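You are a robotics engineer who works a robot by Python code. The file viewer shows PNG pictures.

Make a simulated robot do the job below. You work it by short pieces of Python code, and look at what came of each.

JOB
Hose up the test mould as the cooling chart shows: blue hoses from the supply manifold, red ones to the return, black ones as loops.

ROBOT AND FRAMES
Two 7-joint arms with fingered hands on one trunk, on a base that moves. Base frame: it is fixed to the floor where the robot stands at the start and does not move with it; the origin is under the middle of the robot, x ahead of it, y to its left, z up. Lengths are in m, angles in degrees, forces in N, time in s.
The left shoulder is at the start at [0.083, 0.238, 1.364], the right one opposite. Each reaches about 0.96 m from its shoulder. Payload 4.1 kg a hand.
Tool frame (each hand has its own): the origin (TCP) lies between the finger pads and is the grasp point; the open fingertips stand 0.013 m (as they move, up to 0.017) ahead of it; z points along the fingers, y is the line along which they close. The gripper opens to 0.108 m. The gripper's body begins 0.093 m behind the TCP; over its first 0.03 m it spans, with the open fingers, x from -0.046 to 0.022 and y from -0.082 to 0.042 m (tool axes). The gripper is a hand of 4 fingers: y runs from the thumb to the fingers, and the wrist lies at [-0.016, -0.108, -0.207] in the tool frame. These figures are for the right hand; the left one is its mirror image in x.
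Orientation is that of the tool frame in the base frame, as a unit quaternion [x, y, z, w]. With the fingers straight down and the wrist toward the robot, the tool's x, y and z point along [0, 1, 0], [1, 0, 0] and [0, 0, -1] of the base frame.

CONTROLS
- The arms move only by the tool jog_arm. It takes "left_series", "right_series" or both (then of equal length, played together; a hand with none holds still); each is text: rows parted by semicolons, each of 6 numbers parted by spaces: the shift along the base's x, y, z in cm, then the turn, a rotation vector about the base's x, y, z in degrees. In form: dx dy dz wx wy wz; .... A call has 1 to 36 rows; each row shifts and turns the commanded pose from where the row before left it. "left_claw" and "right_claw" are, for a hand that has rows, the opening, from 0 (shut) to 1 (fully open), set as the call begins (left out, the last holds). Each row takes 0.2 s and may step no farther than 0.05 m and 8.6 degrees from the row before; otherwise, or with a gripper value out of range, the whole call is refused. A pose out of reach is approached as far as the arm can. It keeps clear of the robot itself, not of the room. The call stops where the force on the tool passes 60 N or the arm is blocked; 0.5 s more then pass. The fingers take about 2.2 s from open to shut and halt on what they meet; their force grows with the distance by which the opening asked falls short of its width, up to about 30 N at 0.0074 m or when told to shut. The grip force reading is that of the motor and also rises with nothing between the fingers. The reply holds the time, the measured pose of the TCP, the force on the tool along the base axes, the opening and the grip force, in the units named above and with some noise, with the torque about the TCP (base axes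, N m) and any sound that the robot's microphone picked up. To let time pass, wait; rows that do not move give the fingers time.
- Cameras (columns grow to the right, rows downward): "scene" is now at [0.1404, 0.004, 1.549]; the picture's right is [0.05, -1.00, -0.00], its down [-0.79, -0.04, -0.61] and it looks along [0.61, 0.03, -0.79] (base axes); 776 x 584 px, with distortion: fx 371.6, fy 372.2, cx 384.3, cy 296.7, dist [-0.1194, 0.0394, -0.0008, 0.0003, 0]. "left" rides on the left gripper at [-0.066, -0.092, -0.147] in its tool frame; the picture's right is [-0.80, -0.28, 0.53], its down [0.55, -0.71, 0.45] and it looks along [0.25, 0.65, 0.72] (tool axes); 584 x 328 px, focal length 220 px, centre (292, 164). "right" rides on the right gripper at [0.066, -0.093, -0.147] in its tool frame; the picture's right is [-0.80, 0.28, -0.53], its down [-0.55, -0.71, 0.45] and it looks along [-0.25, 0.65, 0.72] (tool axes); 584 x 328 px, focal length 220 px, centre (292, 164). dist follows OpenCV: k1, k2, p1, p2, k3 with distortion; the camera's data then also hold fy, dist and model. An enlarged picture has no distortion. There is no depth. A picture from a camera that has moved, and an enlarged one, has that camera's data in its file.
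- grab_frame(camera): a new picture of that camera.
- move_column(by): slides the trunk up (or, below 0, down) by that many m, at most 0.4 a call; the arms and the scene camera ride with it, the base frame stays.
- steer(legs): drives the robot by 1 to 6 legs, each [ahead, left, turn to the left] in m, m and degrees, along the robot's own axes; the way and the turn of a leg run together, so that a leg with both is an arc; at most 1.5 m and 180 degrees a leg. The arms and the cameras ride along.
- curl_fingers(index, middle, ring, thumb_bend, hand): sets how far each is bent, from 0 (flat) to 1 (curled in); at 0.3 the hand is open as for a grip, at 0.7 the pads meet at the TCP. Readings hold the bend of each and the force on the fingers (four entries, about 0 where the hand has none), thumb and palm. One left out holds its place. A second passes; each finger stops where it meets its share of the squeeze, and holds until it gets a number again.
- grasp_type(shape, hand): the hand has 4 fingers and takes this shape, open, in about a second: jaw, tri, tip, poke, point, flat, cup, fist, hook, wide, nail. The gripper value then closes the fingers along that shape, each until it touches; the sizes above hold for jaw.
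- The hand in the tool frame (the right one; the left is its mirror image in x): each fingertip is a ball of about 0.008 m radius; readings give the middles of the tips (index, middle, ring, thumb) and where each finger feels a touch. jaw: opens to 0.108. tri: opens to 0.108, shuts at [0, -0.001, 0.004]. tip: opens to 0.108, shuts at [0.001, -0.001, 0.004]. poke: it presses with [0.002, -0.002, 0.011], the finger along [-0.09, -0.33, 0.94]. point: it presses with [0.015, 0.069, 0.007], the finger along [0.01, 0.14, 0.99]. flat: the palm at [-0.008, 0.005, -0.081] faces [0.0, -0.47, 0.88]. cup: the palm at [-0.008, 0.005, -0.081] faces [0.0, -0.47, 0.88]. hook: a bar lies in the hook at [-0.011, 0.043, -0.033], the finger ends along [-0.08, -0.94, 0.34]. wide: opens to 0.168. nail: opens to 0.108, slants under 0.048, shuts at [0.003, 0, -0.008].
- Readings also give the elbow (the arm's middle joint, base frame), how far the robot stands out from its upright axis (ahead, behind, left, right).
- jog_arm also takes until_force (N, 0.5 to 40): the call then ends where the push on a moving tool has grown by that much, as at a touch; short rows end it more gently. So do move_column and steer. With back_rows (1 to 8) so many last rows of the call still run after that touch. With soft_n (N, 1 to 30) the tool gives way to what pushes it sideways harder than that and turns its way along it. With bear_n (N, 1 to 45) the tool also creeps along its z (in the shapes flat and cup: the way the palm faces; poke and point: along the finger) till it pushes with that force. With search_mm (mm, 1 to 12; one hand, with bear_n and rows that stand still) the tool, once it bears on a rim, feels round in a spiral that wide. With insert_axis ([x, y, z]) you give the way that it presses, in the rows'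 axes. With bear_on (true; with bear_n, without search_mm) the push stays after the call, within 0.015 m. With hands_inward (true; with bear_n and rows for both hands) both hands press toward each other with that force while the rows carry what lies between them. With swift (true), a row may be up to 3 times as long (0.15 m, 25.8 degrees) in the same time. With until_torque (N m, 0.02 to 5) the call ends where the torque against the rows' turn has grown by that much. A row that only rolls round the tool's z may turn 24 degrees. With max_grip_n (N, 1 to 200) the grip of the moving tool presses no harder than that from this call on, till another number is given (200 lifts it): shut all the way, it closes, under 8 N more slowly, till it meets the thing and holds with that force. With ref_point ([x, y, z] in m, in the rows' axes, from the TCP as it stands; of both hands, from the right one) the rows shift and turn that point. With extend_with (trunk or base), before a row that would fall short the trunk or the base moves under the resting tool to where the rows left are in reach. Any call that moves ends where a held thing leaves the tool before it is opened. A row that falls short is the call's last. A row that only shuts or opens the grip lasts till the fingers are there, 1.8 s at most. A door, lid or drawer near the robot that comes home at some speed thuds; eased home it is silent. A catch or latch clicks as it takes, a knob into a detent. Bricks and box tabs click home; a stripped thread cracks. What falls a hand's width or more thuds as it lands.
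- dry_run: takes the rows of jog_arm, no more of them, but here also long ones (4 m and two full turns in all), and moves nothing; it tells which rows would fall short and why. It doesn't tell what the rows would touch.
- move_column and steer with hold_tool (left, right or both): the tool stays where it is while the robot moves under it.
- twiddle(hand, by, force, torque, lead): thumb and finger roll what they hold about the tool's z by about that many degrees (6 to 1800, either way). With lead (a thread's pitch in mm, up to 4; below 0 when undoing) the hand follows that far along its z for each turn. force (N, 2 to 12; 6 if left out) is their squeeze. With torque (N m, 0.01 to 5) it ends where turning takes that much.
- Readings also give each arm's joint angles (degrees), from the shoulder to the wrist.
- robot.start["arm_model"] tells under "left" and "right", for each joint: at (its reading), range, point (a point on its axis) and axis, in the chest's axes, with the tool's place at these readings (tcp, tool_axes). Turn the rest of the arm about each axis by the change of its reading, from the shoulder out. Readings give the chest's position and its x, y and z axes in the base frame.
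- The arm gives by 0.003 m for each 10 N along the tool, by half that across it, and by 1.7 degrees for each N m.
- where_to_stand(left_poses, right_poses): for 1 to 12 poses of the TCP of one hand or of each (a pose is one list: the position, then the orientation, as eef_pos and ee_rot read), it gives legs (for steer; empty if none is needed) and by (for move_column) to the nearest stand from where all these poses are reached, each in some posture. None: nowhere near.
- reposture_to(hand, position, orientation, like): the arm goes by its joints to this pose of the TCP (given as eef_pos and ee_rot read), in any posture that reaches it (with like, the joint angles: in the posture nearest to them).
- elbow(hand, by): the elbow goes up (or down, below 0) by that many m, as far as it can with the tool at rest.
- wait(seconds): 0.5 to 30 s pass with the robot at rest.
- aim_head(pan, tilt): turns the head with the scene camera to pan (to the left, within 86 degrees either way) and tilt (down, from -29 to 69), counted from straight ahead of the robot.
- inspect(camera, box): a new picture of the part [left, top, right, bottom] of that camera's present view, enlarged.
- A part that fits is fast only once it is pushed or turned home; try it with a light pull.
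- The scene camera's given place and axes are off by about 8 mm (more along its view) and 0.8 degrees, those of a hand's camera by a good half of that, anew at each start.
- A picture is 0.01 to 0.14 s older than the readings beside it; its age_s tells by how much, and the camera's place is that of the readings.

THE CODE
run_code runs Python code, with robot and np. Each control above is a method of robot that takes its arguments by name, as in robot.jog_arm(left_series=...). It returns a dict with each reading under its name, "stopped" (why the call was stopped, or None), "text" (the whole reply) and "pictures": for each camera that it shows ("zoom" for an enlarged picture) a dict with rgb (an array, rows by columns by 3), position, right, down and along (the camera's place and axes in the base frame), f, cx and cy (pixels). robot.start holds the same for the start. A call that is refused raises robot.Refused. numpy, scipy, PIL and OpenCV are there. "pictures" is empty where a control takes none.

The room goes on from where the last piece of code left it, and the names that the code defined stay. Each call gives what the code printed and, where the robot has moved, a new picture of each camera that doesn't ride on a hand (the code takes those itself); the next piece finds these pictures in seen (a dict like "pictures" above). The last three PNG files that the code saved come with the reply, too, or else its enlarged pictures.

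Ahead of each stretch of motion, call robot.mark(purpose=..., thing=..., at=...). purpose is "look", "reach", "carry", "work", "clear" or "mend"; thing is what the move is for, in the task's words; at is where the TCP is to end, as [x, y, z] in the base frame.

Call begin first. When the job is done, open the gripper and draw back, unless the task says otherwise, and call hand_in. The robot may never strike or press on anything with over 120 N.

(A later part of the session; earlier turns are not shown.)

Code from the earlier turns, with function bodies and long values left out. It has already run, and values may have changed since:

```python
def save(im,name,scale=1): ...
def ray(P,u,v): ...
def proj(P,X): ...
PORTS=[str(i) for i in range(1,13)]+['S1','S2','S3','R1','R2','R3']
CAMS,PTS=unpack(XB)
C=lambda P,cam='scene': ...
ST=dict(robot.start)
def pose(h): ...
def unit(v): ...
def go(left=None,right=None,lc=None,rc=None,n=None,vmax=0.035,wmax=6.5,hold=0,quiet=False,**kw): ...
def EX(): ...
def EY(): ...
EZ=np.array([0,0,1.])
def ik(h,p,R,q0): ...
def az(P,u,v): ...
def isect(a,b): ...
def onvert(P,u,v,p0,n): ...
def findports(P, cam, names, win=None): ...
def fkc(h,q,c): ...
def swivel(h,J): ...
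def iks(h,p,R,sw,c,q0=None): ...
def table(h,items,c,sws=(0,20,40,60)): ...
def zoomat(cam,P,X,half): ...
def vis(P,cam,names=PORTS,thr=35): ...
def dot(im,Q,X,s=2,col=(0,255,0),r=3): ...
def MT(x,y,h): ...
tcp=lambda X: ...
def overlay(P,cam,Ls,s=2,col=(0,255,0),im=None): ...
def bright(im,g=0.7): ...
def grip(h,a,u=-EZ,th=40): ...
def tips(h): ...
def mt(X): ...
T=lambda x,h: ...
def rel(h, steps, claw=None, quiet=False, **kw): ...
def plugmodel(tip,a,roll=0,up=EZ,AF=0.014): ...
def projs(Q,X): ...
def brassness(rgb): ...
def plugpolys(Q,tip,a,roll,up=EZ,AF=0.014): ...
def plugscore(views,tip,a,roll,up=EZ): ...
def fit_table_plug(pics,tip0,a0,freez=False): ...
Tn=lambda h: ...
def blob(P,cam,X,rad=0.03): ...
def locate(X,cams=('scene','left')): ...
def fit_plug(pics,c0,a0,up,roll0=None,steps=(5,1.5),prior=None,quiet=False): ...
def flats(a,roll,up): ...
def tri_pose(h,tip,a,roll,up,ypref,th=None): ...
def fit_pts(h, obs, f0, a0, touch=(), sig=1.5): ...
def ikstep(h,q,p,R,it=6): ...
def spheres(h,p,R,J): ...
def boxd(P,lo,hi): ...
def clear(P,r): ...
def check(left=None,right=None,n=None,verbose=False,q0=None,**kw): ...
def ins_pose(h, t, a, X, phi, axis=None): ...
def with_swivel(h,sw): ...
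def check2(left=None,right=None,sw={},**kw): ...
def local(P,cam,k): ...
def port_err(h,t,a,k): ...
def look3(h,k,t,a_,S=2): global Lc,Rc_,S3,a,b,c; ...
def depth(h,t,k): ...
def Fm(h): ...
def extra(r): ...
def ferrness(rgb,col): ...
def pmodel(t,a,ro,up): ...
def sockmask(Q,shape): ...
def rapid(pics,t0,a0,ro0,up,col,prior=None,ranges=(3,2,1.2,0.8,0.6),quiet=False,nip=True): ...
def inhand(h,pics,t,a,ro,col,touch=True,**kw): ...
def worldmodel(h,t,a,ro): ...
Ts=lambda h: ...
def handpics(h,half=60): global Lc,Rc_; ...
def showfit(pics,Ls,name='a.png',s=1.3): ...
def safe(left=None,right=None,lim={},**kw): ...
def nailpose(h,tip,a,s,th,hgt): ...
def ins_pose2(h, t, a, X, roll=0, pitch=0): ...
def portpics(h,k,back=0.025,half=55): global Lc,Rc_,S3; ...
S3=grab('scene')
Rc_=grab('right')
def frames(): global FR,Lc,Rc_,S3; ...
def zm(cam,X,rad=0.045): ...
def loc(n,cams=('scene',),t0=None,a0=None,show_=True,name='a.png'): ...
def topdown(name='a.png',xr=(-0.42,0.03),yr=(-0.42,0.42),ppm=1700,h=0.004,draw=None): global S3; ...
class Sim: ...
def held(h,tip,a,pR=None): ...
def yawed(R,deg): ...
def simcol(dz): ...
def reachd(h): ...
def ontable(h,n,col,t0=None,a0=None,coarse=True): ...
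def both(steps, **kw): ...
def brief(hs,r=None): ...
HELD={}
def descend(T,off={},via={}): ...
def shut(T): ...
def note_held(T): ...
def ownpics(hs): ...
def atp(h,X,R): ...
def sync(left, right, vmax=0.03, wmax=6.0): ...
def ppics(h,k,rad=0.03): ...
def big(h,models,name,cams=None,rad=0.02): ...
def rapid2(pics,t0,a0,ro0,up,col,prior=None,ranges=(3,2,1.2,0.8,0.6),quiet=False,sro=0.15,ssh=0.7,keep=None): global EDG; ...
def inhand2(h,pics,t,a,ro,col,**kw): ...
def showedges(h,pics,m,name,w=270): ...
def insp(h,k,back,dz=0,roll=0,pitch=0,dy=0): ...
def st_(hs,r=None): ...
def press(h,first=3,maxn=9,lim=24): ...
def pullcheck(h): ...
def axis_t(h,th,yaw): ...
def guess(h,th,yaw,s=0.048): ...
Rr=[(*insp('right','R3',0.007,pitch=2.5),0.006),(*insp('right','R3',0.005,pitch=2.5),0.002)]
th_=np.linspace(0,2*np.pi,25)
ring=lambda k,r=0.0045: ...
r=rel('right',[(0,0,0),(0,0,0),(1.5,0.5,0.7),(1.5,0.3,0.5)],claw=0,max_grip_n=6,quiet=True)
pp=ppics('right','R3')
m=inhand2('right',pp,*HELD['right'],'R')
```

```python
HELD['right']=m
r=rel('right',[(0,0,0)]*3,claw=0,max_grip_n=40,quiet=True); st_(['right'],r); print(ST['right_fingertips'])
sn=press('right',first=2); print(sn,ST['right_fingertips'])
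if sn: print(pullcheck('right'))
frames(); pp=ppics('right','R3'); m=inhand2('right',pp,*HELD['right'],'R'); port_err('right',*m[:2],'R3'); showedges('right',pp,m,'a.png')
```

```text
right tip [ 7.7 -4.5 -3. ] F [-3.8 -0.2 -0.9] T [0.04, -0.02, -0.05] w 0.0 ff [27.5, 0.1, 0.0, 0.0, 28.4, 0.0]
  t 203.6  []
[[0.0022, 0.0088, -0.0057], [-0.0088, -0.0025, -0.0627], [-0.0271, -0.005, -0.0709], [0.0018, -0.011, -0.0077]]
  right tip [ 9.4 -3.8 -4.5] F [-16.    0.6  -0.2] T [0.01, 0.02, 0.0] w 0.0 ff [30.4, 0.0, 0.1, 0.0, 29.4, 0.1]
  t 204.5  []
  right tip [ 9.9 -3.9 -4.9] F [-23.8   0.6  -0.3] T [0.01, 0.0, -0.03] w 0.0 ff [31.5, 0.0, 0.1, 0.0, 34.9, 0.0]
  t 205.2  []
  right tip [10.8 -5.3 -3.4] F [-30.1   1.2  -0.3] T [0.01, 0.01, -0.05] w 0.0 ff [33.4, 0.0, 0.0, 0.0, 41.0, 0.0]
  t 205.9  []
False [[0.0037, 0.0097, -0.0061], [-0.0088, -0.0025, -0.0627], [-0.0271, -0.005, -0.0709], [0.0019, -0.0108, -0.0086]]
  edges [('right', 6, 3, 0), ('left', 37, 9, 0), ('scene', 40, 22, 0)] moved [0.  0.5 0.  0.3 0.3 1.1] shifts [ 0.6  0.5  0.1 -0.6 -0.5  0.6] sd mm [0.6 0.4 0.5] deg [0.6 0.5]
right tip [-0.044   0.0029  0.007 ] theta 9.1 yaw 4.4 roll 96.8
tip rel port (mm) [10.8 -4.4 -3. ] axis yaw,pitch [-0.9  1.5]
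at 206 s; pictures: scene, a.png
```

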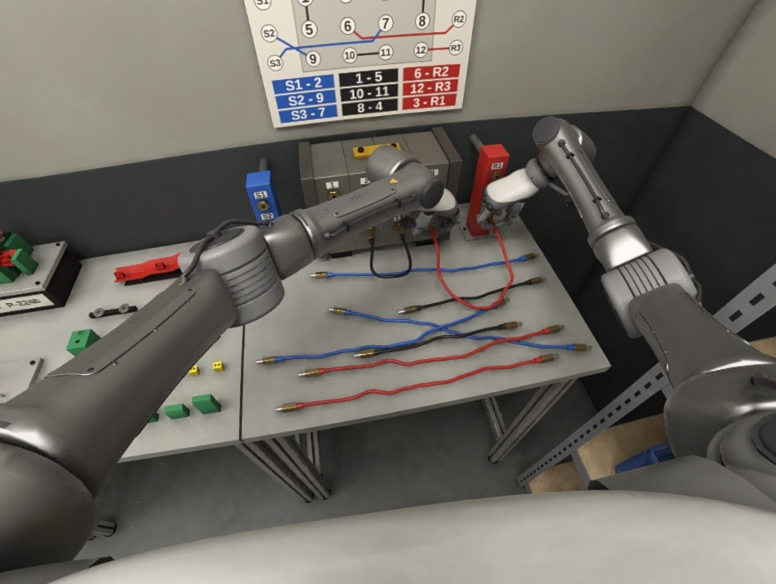

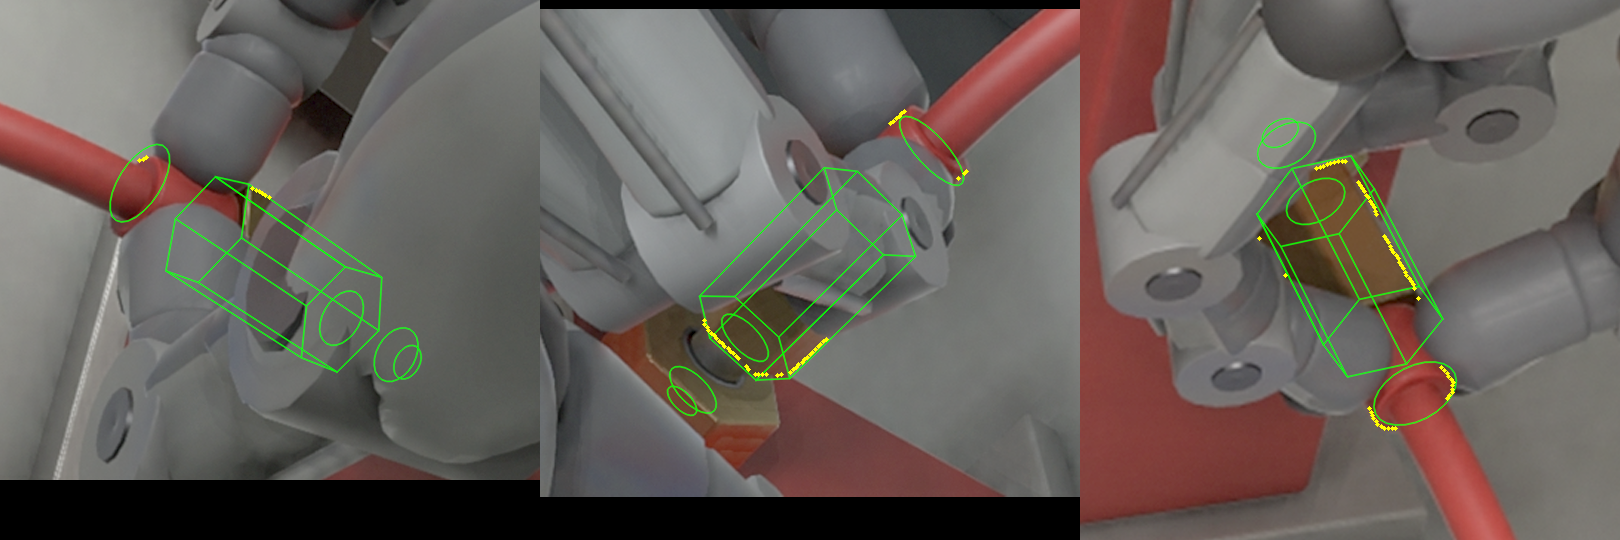

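```python
sn=False
for i in range(3):
    r=rel('right',[(2.5,0,0)],claw=0,quiet=True); st_(['right'],r); sn='snap' in r['text']; print(ST['right_fingertips'])
    if sn or -Fm('right')[0]>42: break
frames(); pp=ppics('right','R3'); m=inhand2('right',pp,*HELD['right'],'R'); port_err('right',*m[:2],'R3'); showedges('right',pp,m,'a.png')
```

```text
right tip [11.2 -5.4 -3.9] F [-35.3   0.6   0.9] T [-0.01, 0.01, -0.1] w 0.0 ff [36.1, 0.0, 0.0, 0.0, 44.2, 0.0]
  t 206.6  []
[[0.0037, 0.0097, -0.0061], [-0.0088, -0.0025, -0.0627], [-0.0271, -0.005, -0.0709], [0.0019, -0.0108, -0.0086]]
  right tip [12.1 -5.2 -4.5] F [-41.5   0.6   1.7] T [0.01, -0.03, -0.11] w 0.0005 ff [38.2, 0.0, 0.0, 0.1, 49.2, 0.0]
  t 207.3  []
[[0.0037, 0.0097, -0.0061], [-0.0088, -0.0025, -0.0627], [-0.0271, -0.005, -0.0709], [0.0019, -0.0108, -0.0086]]
  right tip [12.3 -5.2 -4.6] F [-48.    0.4   2.6] T [0.02, -0.04, -0.14] w 0.0005 ff [39.3, 0.0, 0.0, 0.1, 54.4, 0.0]
  t 208.0  []
[[0.0037, 0.0097, -0.0061], [-0.0088, -0.0025, -0.0627], [-0.0271, -0.005, -0.0709], [0.0019, -0.0108, -0.0086]]
  edges [('right', 0, 13, 0), ('left', 31, 9, 0), ('scene', 33, 22, 0)] moved [-0.6  0.2  0.   0.6  0.8  0.8] shifts [ 0.   0.4 -0.2 -0.5 -0.4  0.3] sd mm [0.5 0.4 0.5] deg [0.4 0.4]
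right tip [-0.0435  0.003   0.0062] theta 8.2 yaw 4.9 roll 94.7
tip rel port (mm) [11.7 -4.2 -3.5] axis yaw,pitch [-0.3  2. ]
at 208 s; pictures: scene, a.png
```

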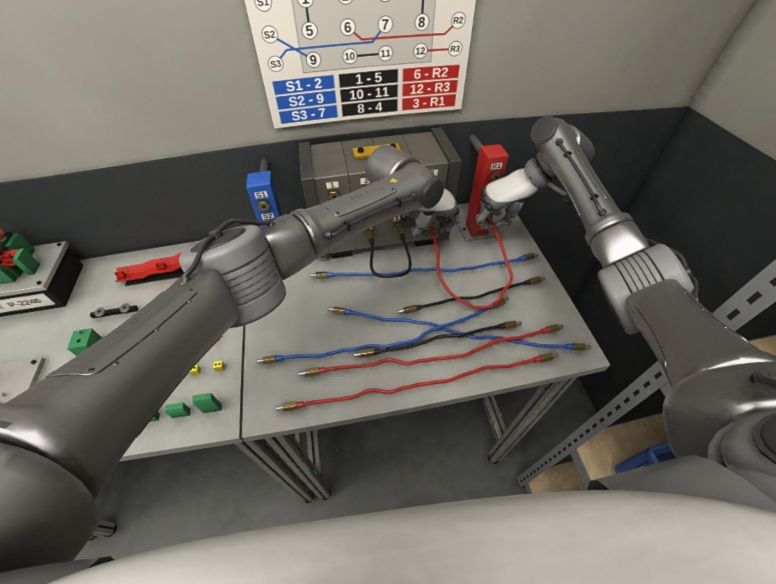

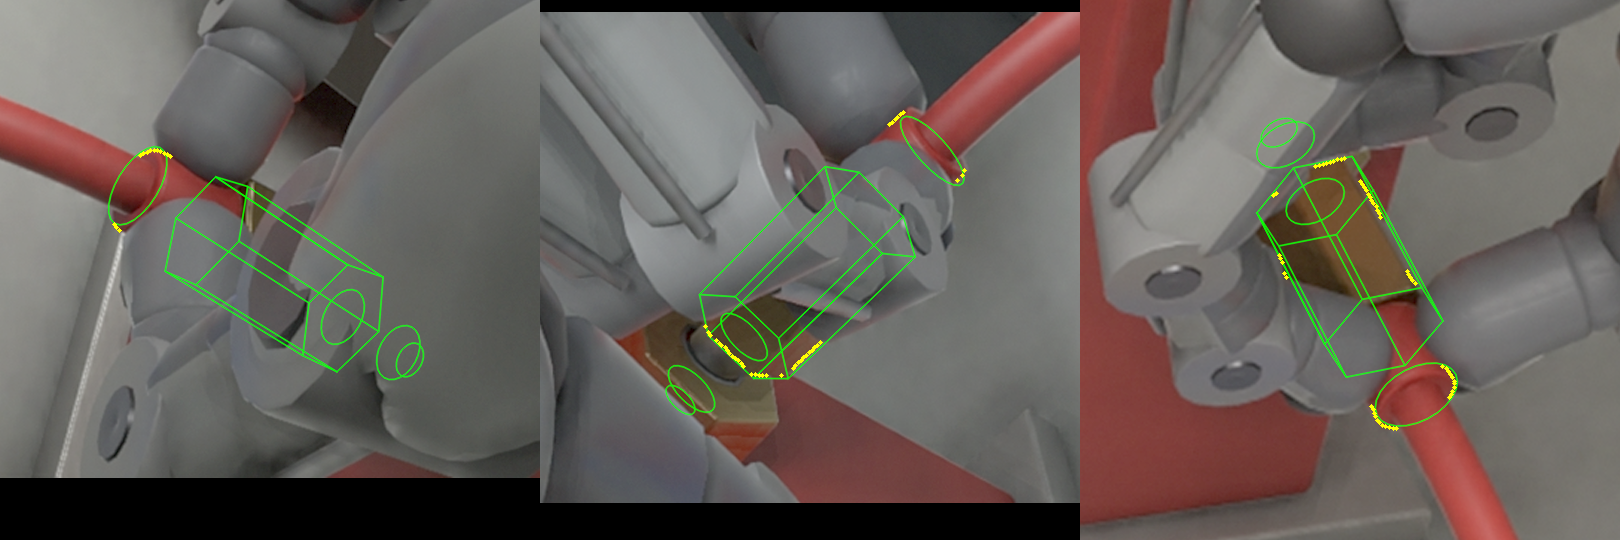

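```python
robot.mark(purpose='mend',thing='red hose plug in R3, ease off and recentre',at=[float(v) for v in pose('right')[0]])
r=rel('right',[(-5,0,0)]*4,claw=0,quiet=True); st_(['right'],r)
frames(); z=zm('left',PTS['R3'],0.018); zs=zm('scene',PTS['R3']-EX()*0.02,0.02)
pp=ppics('right','R3'); m=inhand2('right',pp,*HELD['right'],'R'); port_err('right',*m[:2],'R3')
save(np.vstack([bright(overlay(z,'left',[],2),0.55),bright(overlay(z,'left',ring('R3')+worldmodel('right',*m),2),0.55)]),'b.png')
save(bright(overlay(zs,'scene',ring('R3')+[[PTS['R3'],PTS['R3']-EX()*0.05]],1.5),0.55),'c.png')
```

```text
right tip [11.8 -3.2 -3.4] F [ 1.5 -1.6  0.1] T [0.0, 0.07, -0.04] w 0.0 ff [30.1, 0.0, 0.0, 0.0, 35.8, 0.0]
  t 209.3  []
  edges [('right', 0, 14, 0), ('left', 33, 9, 0), ('scene', 27, 21, 0)] moved [-1.   0.5  1.4 -0.6 -0.7  0.6] shifts [ 0.6 -0.  -0.1 -0.2  0.   0.5] sd mm [0.5 0.4 0.5] deg [0.5 0.5]
right tip [-0.0432  0.0017  0.0066] theta 10.9 yaw 2.7 roll 93.9
tip rel port (mm) [10.8 -3.4 -2.8] axis yaw,pitch [-2.5  0.3]
at 209 s; pictures: scene, b.png, c.png
```

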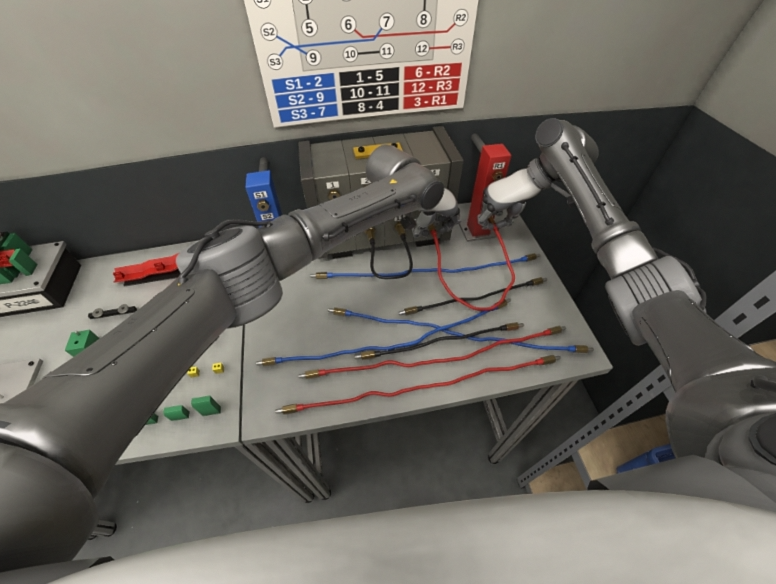

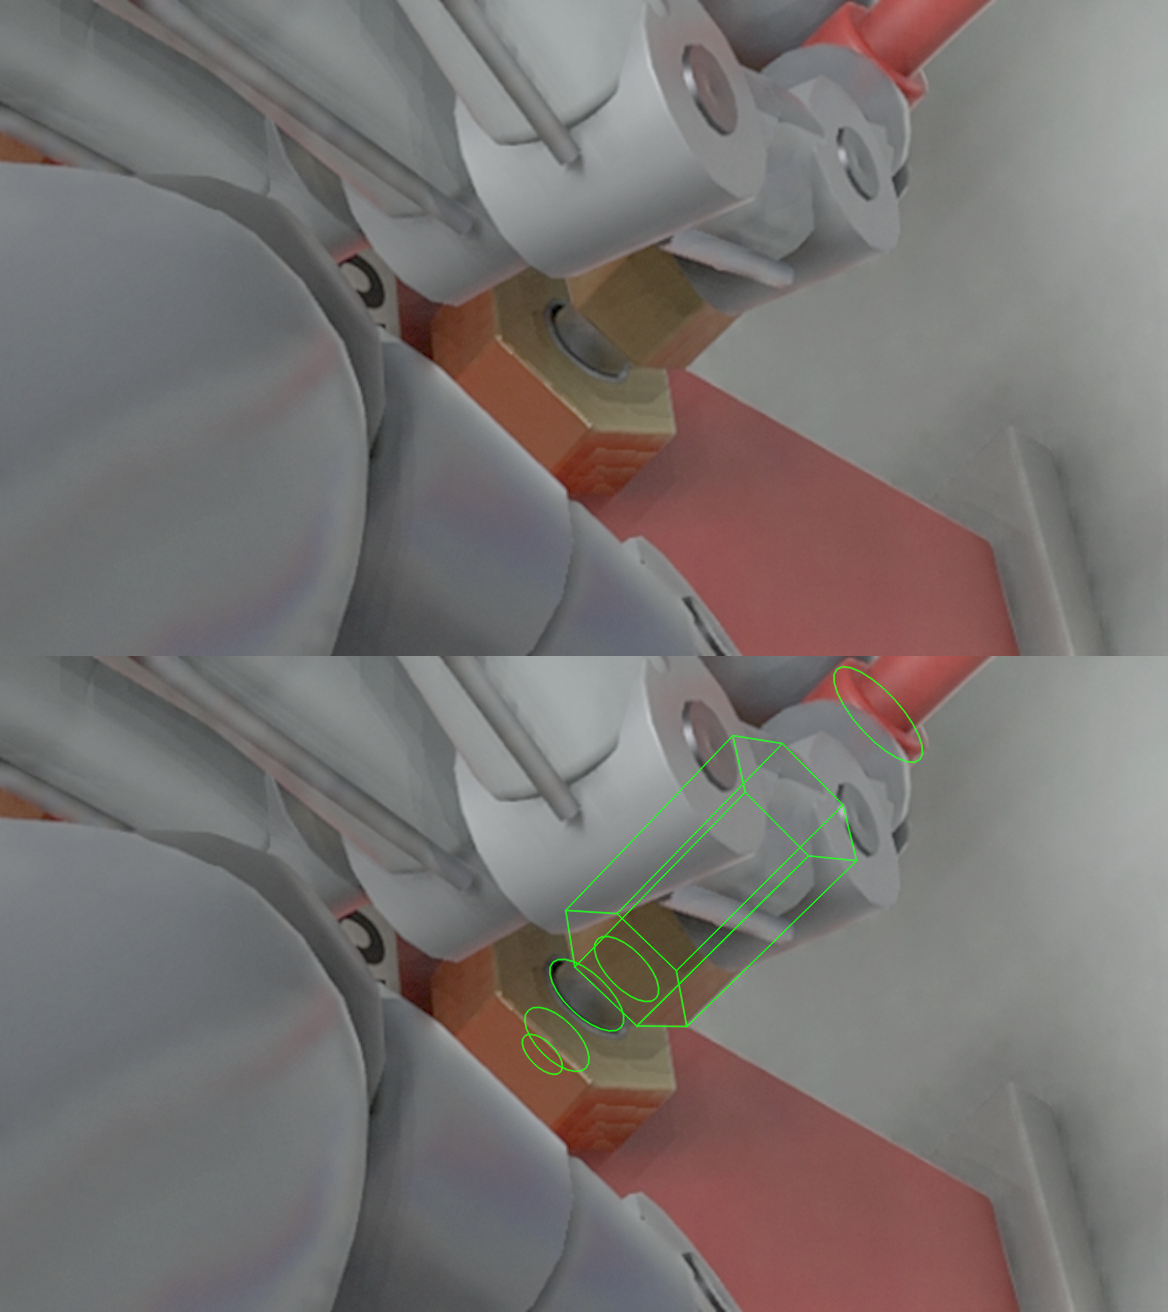

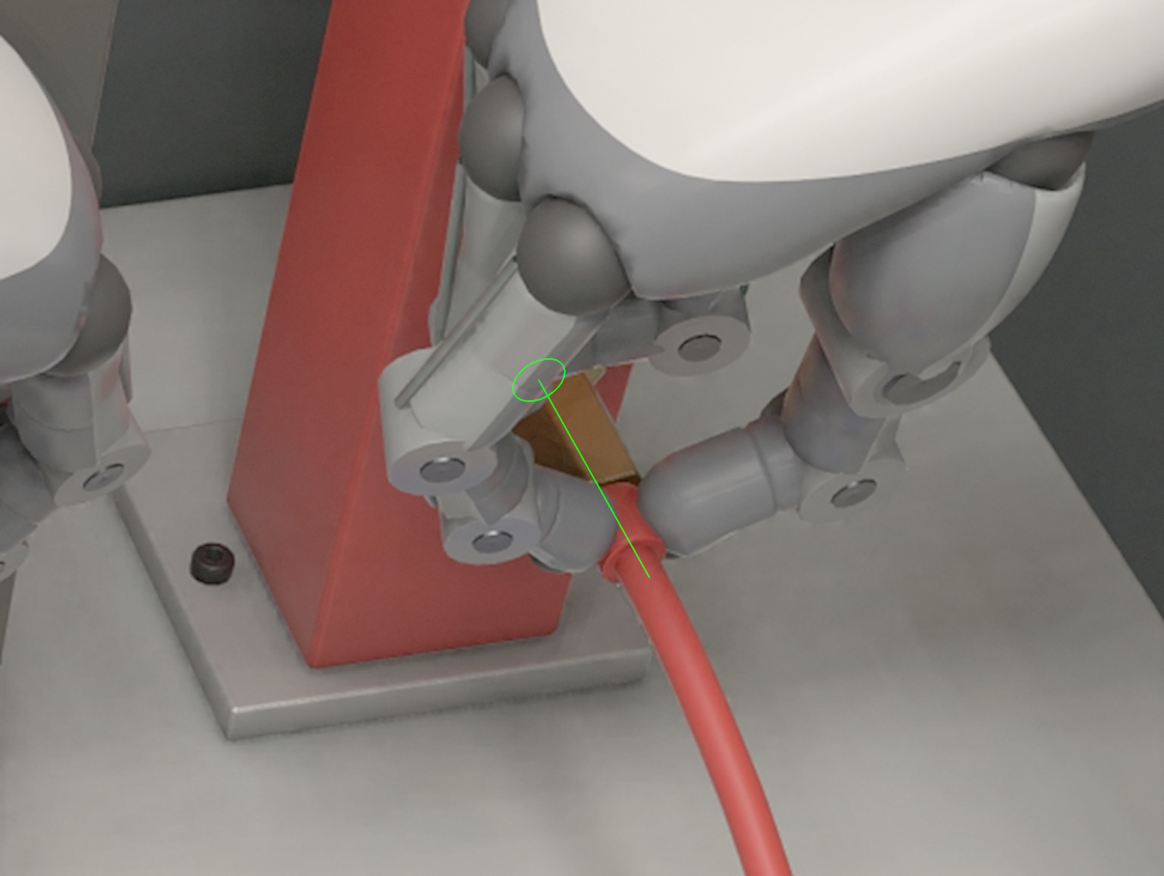

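```python
def inport(h,k,col,pics,m0):
    p,R=pose(h); up=R.apply([0,1,0])
    def pr(t_,a_,r_):
        e=t_-a_*((t_-PTS[k])@EX())/(a_@EX())-PTS[k]; return [e@EY()/0.0004,e[2]/0.0004]
    tw,aw,ro=rapid2(pics,p+R.apply(m0[0]),R.apply(m0[1]),m0[2],up,col,prior=pr,ssh=1.2)
    m=[R.inv().apply(tw-p),R.inv().apply(aw),ro]; port_err(h,*m[:2],k); return m
for i in range(2):
    frames(); pp=ppics('right','R3'); m2=inport('right','R3','R',pp[1:],m); 
showedges('right',pp[1:],m2,'a.png',w=400)
pl=[(zm('right',PTS['12']-EX()*0.02,0.03),'right'),(zm('scene',PTS['12']-EX()*0.02,0.03),'scene')]
print(ST['text'])
z=zm('left',PTS['R3'],0.01); c=proj(C(z,'left'),PTS['R3']).astype(int); save(bright(z['rgb'][c[1]-60:c[1]+50,c[0]-80:c[0]+100],0.5),'b.png',6)
```

```text
edges [('left', 36, 14, 0), ('scene', 44, 14, 0)] moved [-2.3  2.   1.9  0.9  0.8  0.1] shifts [0.  0.6 0.8 1.1] sd mm [0.9 0.5 0.4] deg [0.5 0.5]
tip rel port (mm) [ 8.6 -0.2  0.1] axis yaw,pitch [-1.   1.7]
  edges [('left', 36, 14, 0), ('scene', 47, 16, 0)] moved [-2.3  2.1  1.9  0.9  0.8 -0. ] shifts [0.1 0.5 0.8 1.1] sd mm [0.9 0.5 0.4] deg [0.5 0.5]
tip rel port (mm) [ 8.6 -0.2  0.1] axis yaw,pitch [-1.   1.6]
time: 209.3
left_eef_pos: [0.7241, -0.0156, 0.9372]
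left_ee_rot: [0.991, 0.081, 0.11, -0.009]
left_force: [-0.2, -0.4, -0.5]
left_wrist_torque: [0.02, -0.05, 0.0]
left_gripper_width: 0.0228
left_grasp_force: 0.0
left_shape: nail
left_bend: [0.7, 0.93, 0.95, 0.3]
left_finger forces: [0.1, 0.1, 0.0, 0.0, 0.0, 0.0]
left_fingertips: [[-0.0014, 0.0184, -0.0078], [0.0097, -0.0044, -0.0515], [0.0269, -0.0082, -0.0602], [0.0003, -0.02, -0.0092]]
left_joint angles: [70.8, 0.2, -63.1, 50.7, 66.6, -47.5, -26.3]
left_elbow: [0.4269, 0.3242, 1.1839]
right_eef_pos: [0.7253, -0.1625, 0.9353]
right_ee_rot: [0.023, 0.995, 0.001, 0.097]
right_force: [1.6, -1.5, 0.1]
right_wrist_torque: [0.0, 0.07, -0.04]
right_gripper_width: 0.0
right_grasp_force: 29.7
right_shape: nail
right_bend: [0.73, 1.0, 1.0, 0.18]
right_finger forces: [30.1, 0.0, 0.0, 0.0, 35.8, 0.0]
right_fingertips: [[0.0034, 0.0094, -0.0057], [-0.0088, -0.0025, -0.0627], [-0.0271, -0.005, -0.0709], [0.0019, -0.0108, -0.0086]]
right_touch: [[-0.0006, 0.0053, -0.0011], -, -, [-0.0013, -0.0067, -0.0014]]
right_joint angles: [43.4, 36.5, -11.2, 65.1, 75.3, -87.7, -80.6]
right_elbow: [0.3499, -0.2312, 1.1194]
right joints allow a turn about the tool's z of: [160.0, -40.0]
trunk travel left (down, up): [-0.817, 0.123]
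robot x, y, heading: [-0.0046, 0.19, -0.0]
stands out: [0.771, 0.289, 0.313, 0.516]
chest position: [-0.0002, 0.1888, 1.3108]
chest axes: [[1.0, 0.001, -0.0053], [-0.001, 1.0, 0.0023], [0.0053, -0.0023, 1.0]]
head pan, tilt: [-8.0, 51.9]
at 209 s; pictures: a.png, b.png
```

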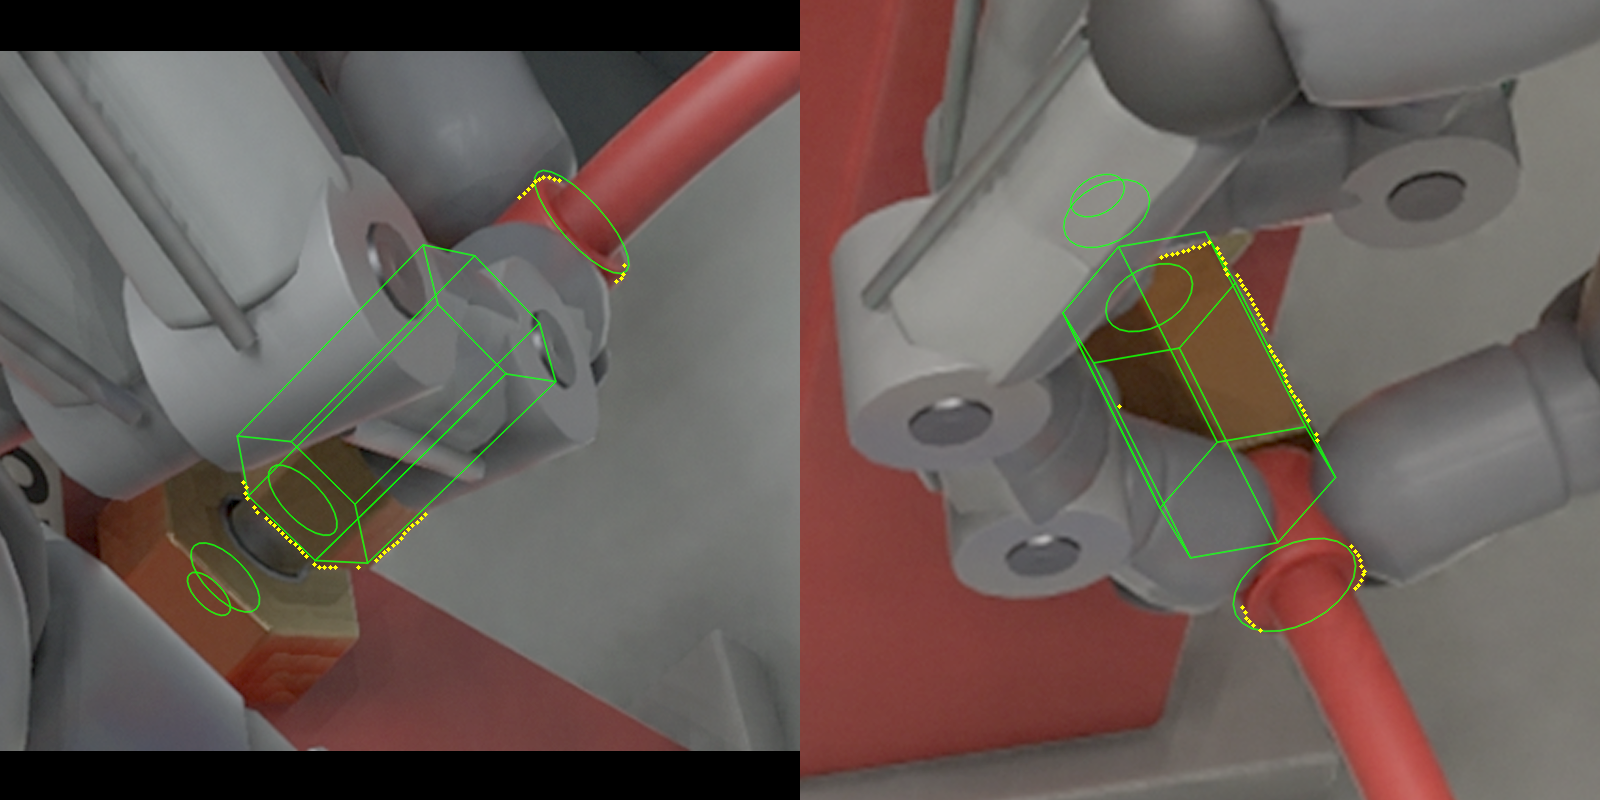

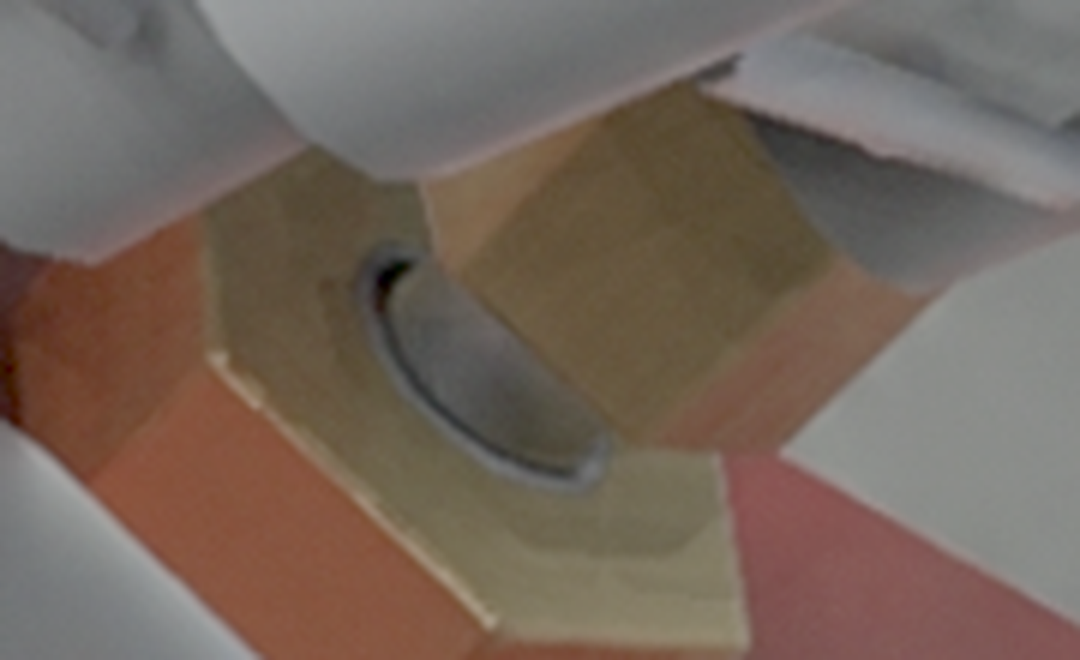

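```python
r=rel('right',[(0,0,0),(0,-0.4,0.3),(-3,0,0.2),(-3,0,0),(-3,0,0),(-3,0,0)],claw=0,max_grip_n=16,quiet=True); st_(['right'],r); print(ST['right_fingertips'],ST['right_touch'])
frames(); pp=ppics('right','R3'); m=inhand2('right',pp,*HELD['right'],'R',keep=('left',)); port_err('right',*m[:2],'R3'); showedges('right',pp,m,'a.png')
z=zm('left',PTS['R3'],0.01); c=proj(C(z,'left'),PTS['R3']).astype(int); save(bright(z['rgb'][c[1]-90:c[1]+50,c[0]-70:c[0]+130],0.5),'b.png',6)
```

```text
right tip [-2.2 -3.3 -2.3] F [0.  0.1 0.1] T [-0.02, 0.02, 0.0] w 0.0 ff [9.6, 0.1, 0.0, 0.0, 9.2, 0.1]
  t 211.0  []
[[0.0034, 0.0094, -0.0057], [-0.0088, -0.002, -0.0644], [-0.0271, -0.005, -0.0709], [0.0021, -0.0114, -0.0069]] [[-0.0005, 0.0052, -0.0002], None, None, [-0.0027, -0.0054, -0.001]]
  edges [('right', 0, 5, 0), ('left', 4, 1, 14), ('scene', 46, 16, 0)] moved [ 2.5 -0.3 -3.1 -2.8  2.4 -0.4] shifts [ 0.  -0.  -0.2  0.3  0.   0.2] sd mm [0.6 0.5 0.6] deg [0.7 1.3]
right tip [-0.0463 -0.0016  0.0081] theta 5.6 yaw -1.0 roll 87.7
tip rel port (mm) [-0.1 -7.  -2.5] axis yaw,pitch [-6.3  5.5]
at 211 s; pictures: scene, a.png, b.png
```

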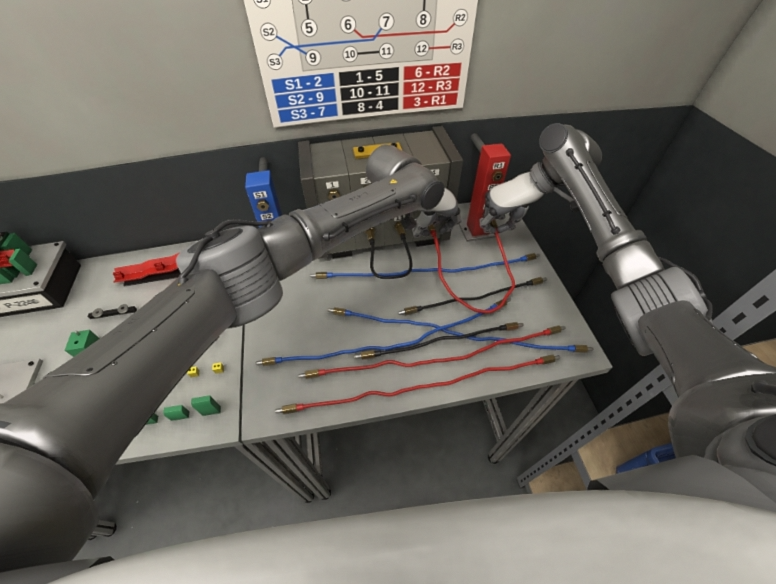

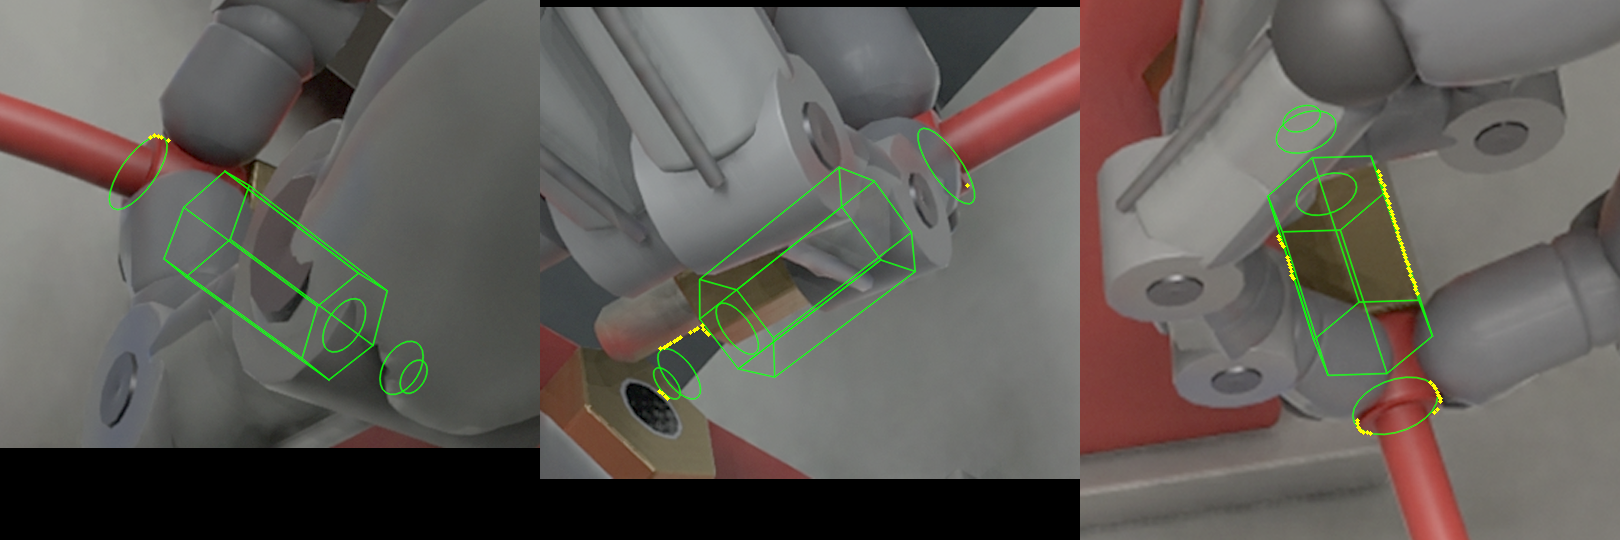

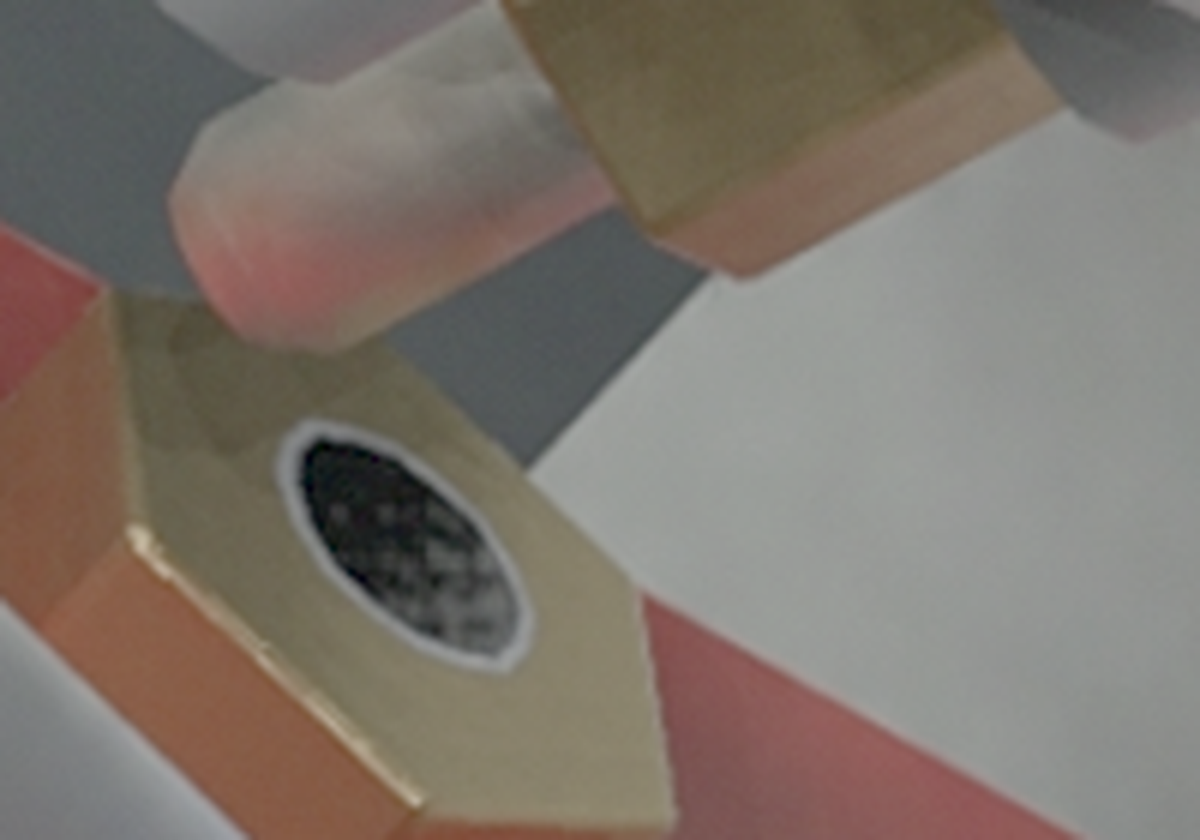

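```python
def multi(h,pp,col,gs,keep=(),dz=0.003):
    best=None
    import io,contextlib
    for g in gs:
        t,a,ro=guess(h,*g); t=t+[0,0,dz-0.003]
        with contextlib.redirect_stdout(io.StringIO()): m=inhand2(h,pp,t,a,ro,col,keep=keep)
        n=sum(len(e) for e in EDG)
        if best is None or n>best[0]: best=(n,m)
    return inhand2(h,pp,*best[1],col,keep=keep)
m=multi('right',pp,'R',[(-2,0),(-6,-3),(2,3),(-6,3),(0,-5)],keep=('left',),dz=0.005); port_err('right',*m[:2],'R3'); showedges('right',pp,m,'a.png')
```

```text
edges [('right', 9, 2, 0), ('left', 35, 3, 51), ('scene', 44, 15, 0)] moved [ 0.2 -0.1 -0.1  0.   0.1  0.1] shifts [ 0.3  0.1  0.  -0.2 -0.2  0.2] sd mm [0.6 0.4 0.6] deg [0.5 0.7]
right tip [-0.0444  0.0042 -0.0065] theta -10.8 yaw 6.0 roll 97.6
tip rel port (mm) [-4.2 -1.  11.4] axis yaw,pitch [ 1.1 21.8]
at 211 s; pictures: a.png
```

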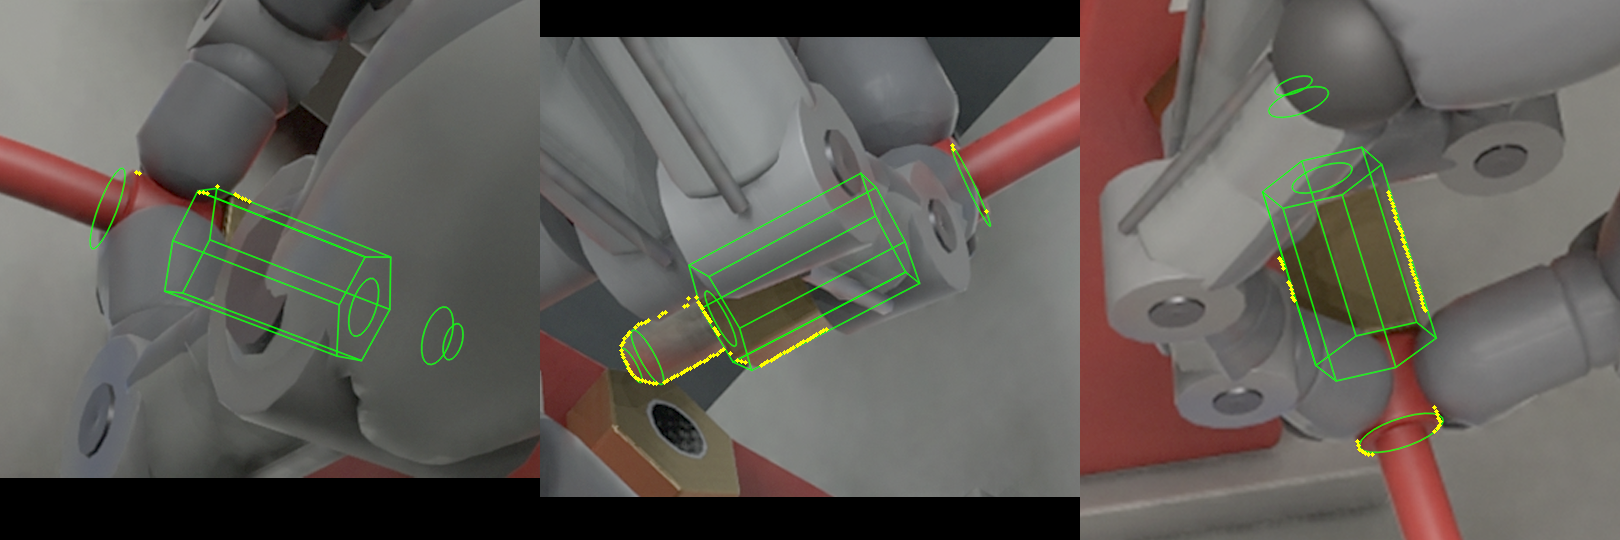

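```python
def mirror(Ls,k): return [[X-2*EX()*((X-PTS[k])@EX()) for X in l] for l in Ls]
z=zm('left',PTS['R3'],0.01); c=proj(C(z,'left'),PTS['R3']).astype(int); S_=5
im=overlay(z,'left',ring('R3')+worldmodel('right',*m),S_); im=overlay(z,'left',mirror(worldmodel('right',*m),'R3'),S_,col=(0,255,255),im=im)
save(bright(im[(c[1]-100)*S_:(c[1]+70)*S_,(c[0]-110)*S_:(c[0]+130)*S_],0.5),'b.png')
print(unit(mt(PTS['R3'])-mt(C(z,'left')['position'])),mt(C(z,'left')['position']),mt(C(S3)['position']),mt(C(Rc_,'right')['position']))
topdown('a.png')
```

```text
[ 0.4649 -0.7721 -0.4332] [-0.1362 -0.0243  0.2064] [-0.6289  0.1165  0.6552] [-0.1442 -0.3318  0.2005]
at 211 s; pictures: b.png, a.png
```

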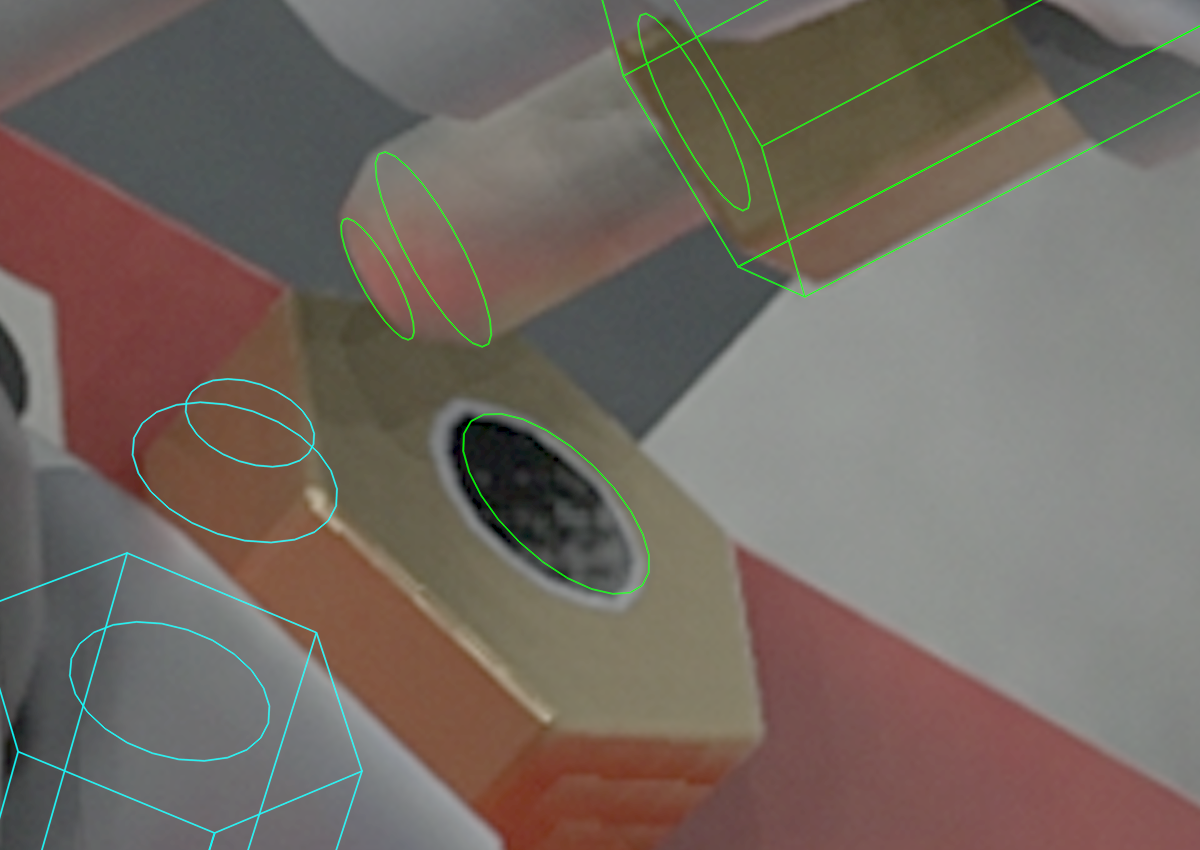

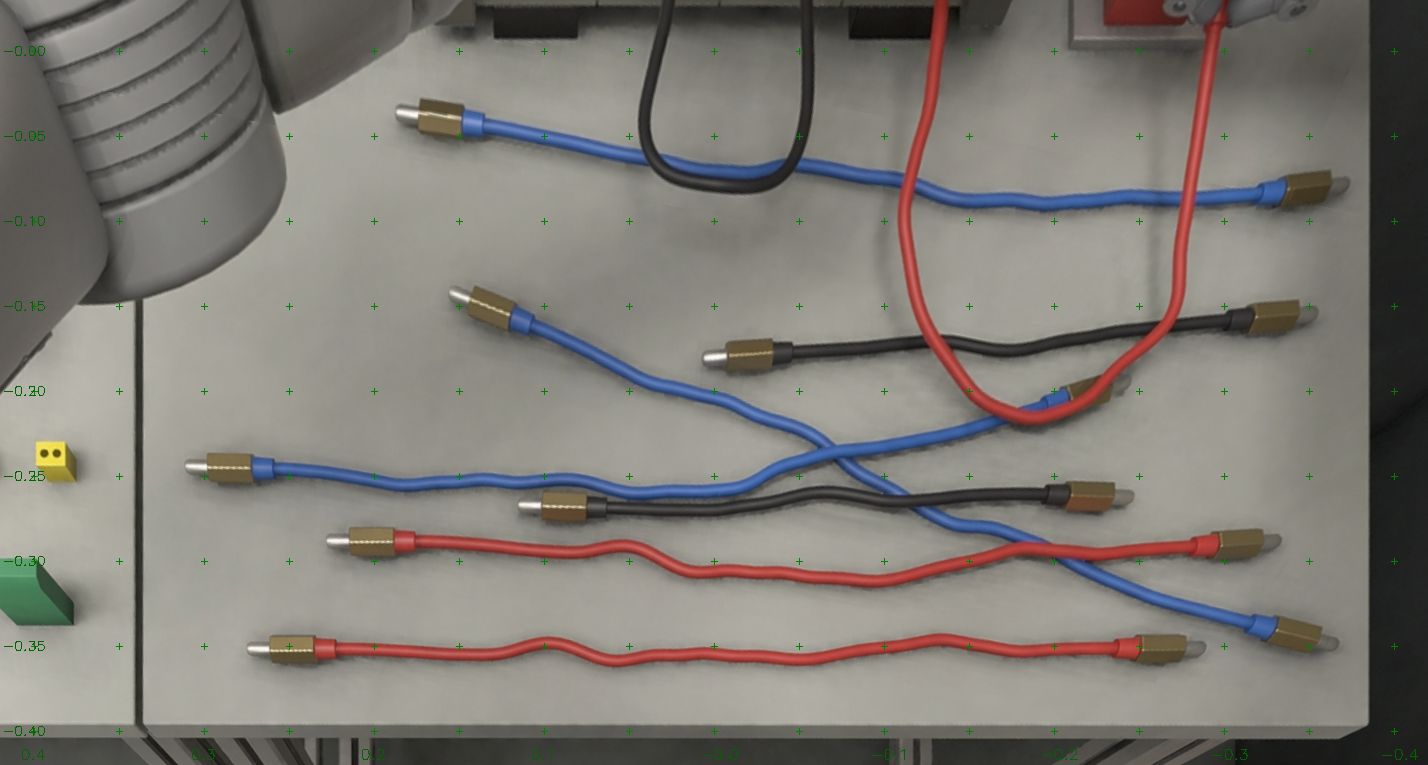

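```python
FILLED={'10','11','12'}
def seeports(cam,k,nmax=3,thr=55,rmax=0.2):
    # empty sockets near k that this camera shows: (name, ray, score)
    out=[]; Q=C(FR[cam],cam); H,W=FR[cam]['rgb'].shape[:2]
    for n in sorted([n for n in PORTS if n not in FILLED],key=lambda n:np.linalg.norm(PTS[n]-PTS[k])):
        if np.linalg.norm(PTS[n]-PTS[k])>rmax or (PTS[n]-Q['position'])@Q['along']<0.03: continue
        c=proj(Q,PTS[n])
        if not(8<c[0]<W-8 and 8<c[1]<H-8): continue
        z=zm(cam,PTS[n],0.025); Z=C(z,cam); ppm=Z['f']/((PTS[n]-Z['position'])@Z['along'])/1000
        o=findports(z,cam,[n],win=3.5*ppm).get(n)
        if o is None or o[2]<thr: continue
        org,d=ray(Z,*o[0]); v=PTS[n]-org; e=v-d*(v@d)   # camera shift that puts the ray through the socket
        if np.linalg.norm(e)<0.005: out.append((n,e,d,o[2]))
        if len(out)>=nmax: break
    return out
def tied(h,k,rad=0.03,cams=None,quiet=False):
    o='left' if h=='right' else 'right'; p,R=pose(h); X=p+R.apply(HELD[h][0]-HELD[h][1]*0.03); pics=[]; dl=np.zeros(3)
    for cam in cams or (h,o,'scene'):
        P=dict(ownpics([h])[0][0] if cam==h else zm(cam,X,rad)); S=seeports(cam,k)
        if S:
            w=np.array([1/(0.03+np.linalg.norm(PTS[s[0]]-PTS[k]))**2 for s in S]); e=(np.array([s[1] for s in S])*w[:,None]).sum(0)/w.sum(); P['position']=np.array(P['position'])+e
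            if cam==h: dl=e
        if not quiet: print('  tie',cam,[(s[0],(np.array([s[1]@EX(),s[1]@EY(),s[1][2]])*1000).round(1).tolist(),round(s[3])) for s in S])
        pics.append((P,cam))
    return pics,dl
def fit3(h,pics,dl,m0,col,keep=(),quiet=False):
    p,R=pose(h); up=R.apply([0,1,0]); T=np.array(ST[h+'_fingertips']); mid=p+dl+R.apply((T[0]+T[3])/2)
    pr=lambda t_,a_,r_:[((mid-t_)-a_*((mid-t_)@a_))@up/0.0015]
    tw,aw,ro=rapid2(pics,p+R.apply(m0[0]),R.apply(m0[1]),m0[2],up,col,prior=pr,keep=keep,ssh=0.5,quiet=quiet)
    t,a=R.inv().apply(tw-p),R.inv().apply(aw)
    if not quiet: print(' ',h,'tip',t.round(4),'theta %.1f yaw %.1f roll %.1f'%(np.degrees(np.arctan2(a[2],abs(a[0]))),np.degrees(np.arcsin(a[1])),np.degrees(ro)))
    return [t,a,ro]
HELD['right']=m; frames(); pp,dl=tied('right','R3'); m3=fit3('right',pp,dl,m,'R',keep=('left',)); port_err('right',*m3[:2],'R3'); showedges('right',pp,m3,'a.png')
save(bright(pp[0][0]['rgb'],0.6),'b.png',2)
```

```text
tie right [('4', [-1.1, 0.7, -1.1], 81)]
  tie left [('R2', [-0.6, -0.1, -0.8], 73), ('R1', [-0.7, -0.3, -1.0], 107)]
  tie scene [('R1', [0.1, -0.0, 0.2], 97)]
  edges [('right', 6, 7, 0), ('left', 37, 5, 51), ('scene', 45, 15, 0)] moved [-0.6  0.3  0.  -0.1 -0.2 -0.1] shifts [ 0.2  0.   0.6 -0.2 -0.1 -0.4] sd mm [0.4 0.3 0.4] deg [0.4 0.6]
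  right tip [-0.0439  0.0042 -0.0063] theta -10.4 yaw 5.8 roll 97.0
tip rel port (mm) [-4.7 -0.9 11.2] axis yaw,pitch [ 0.8 21.5]
at 211 s; pictures: a.png, b.png
```

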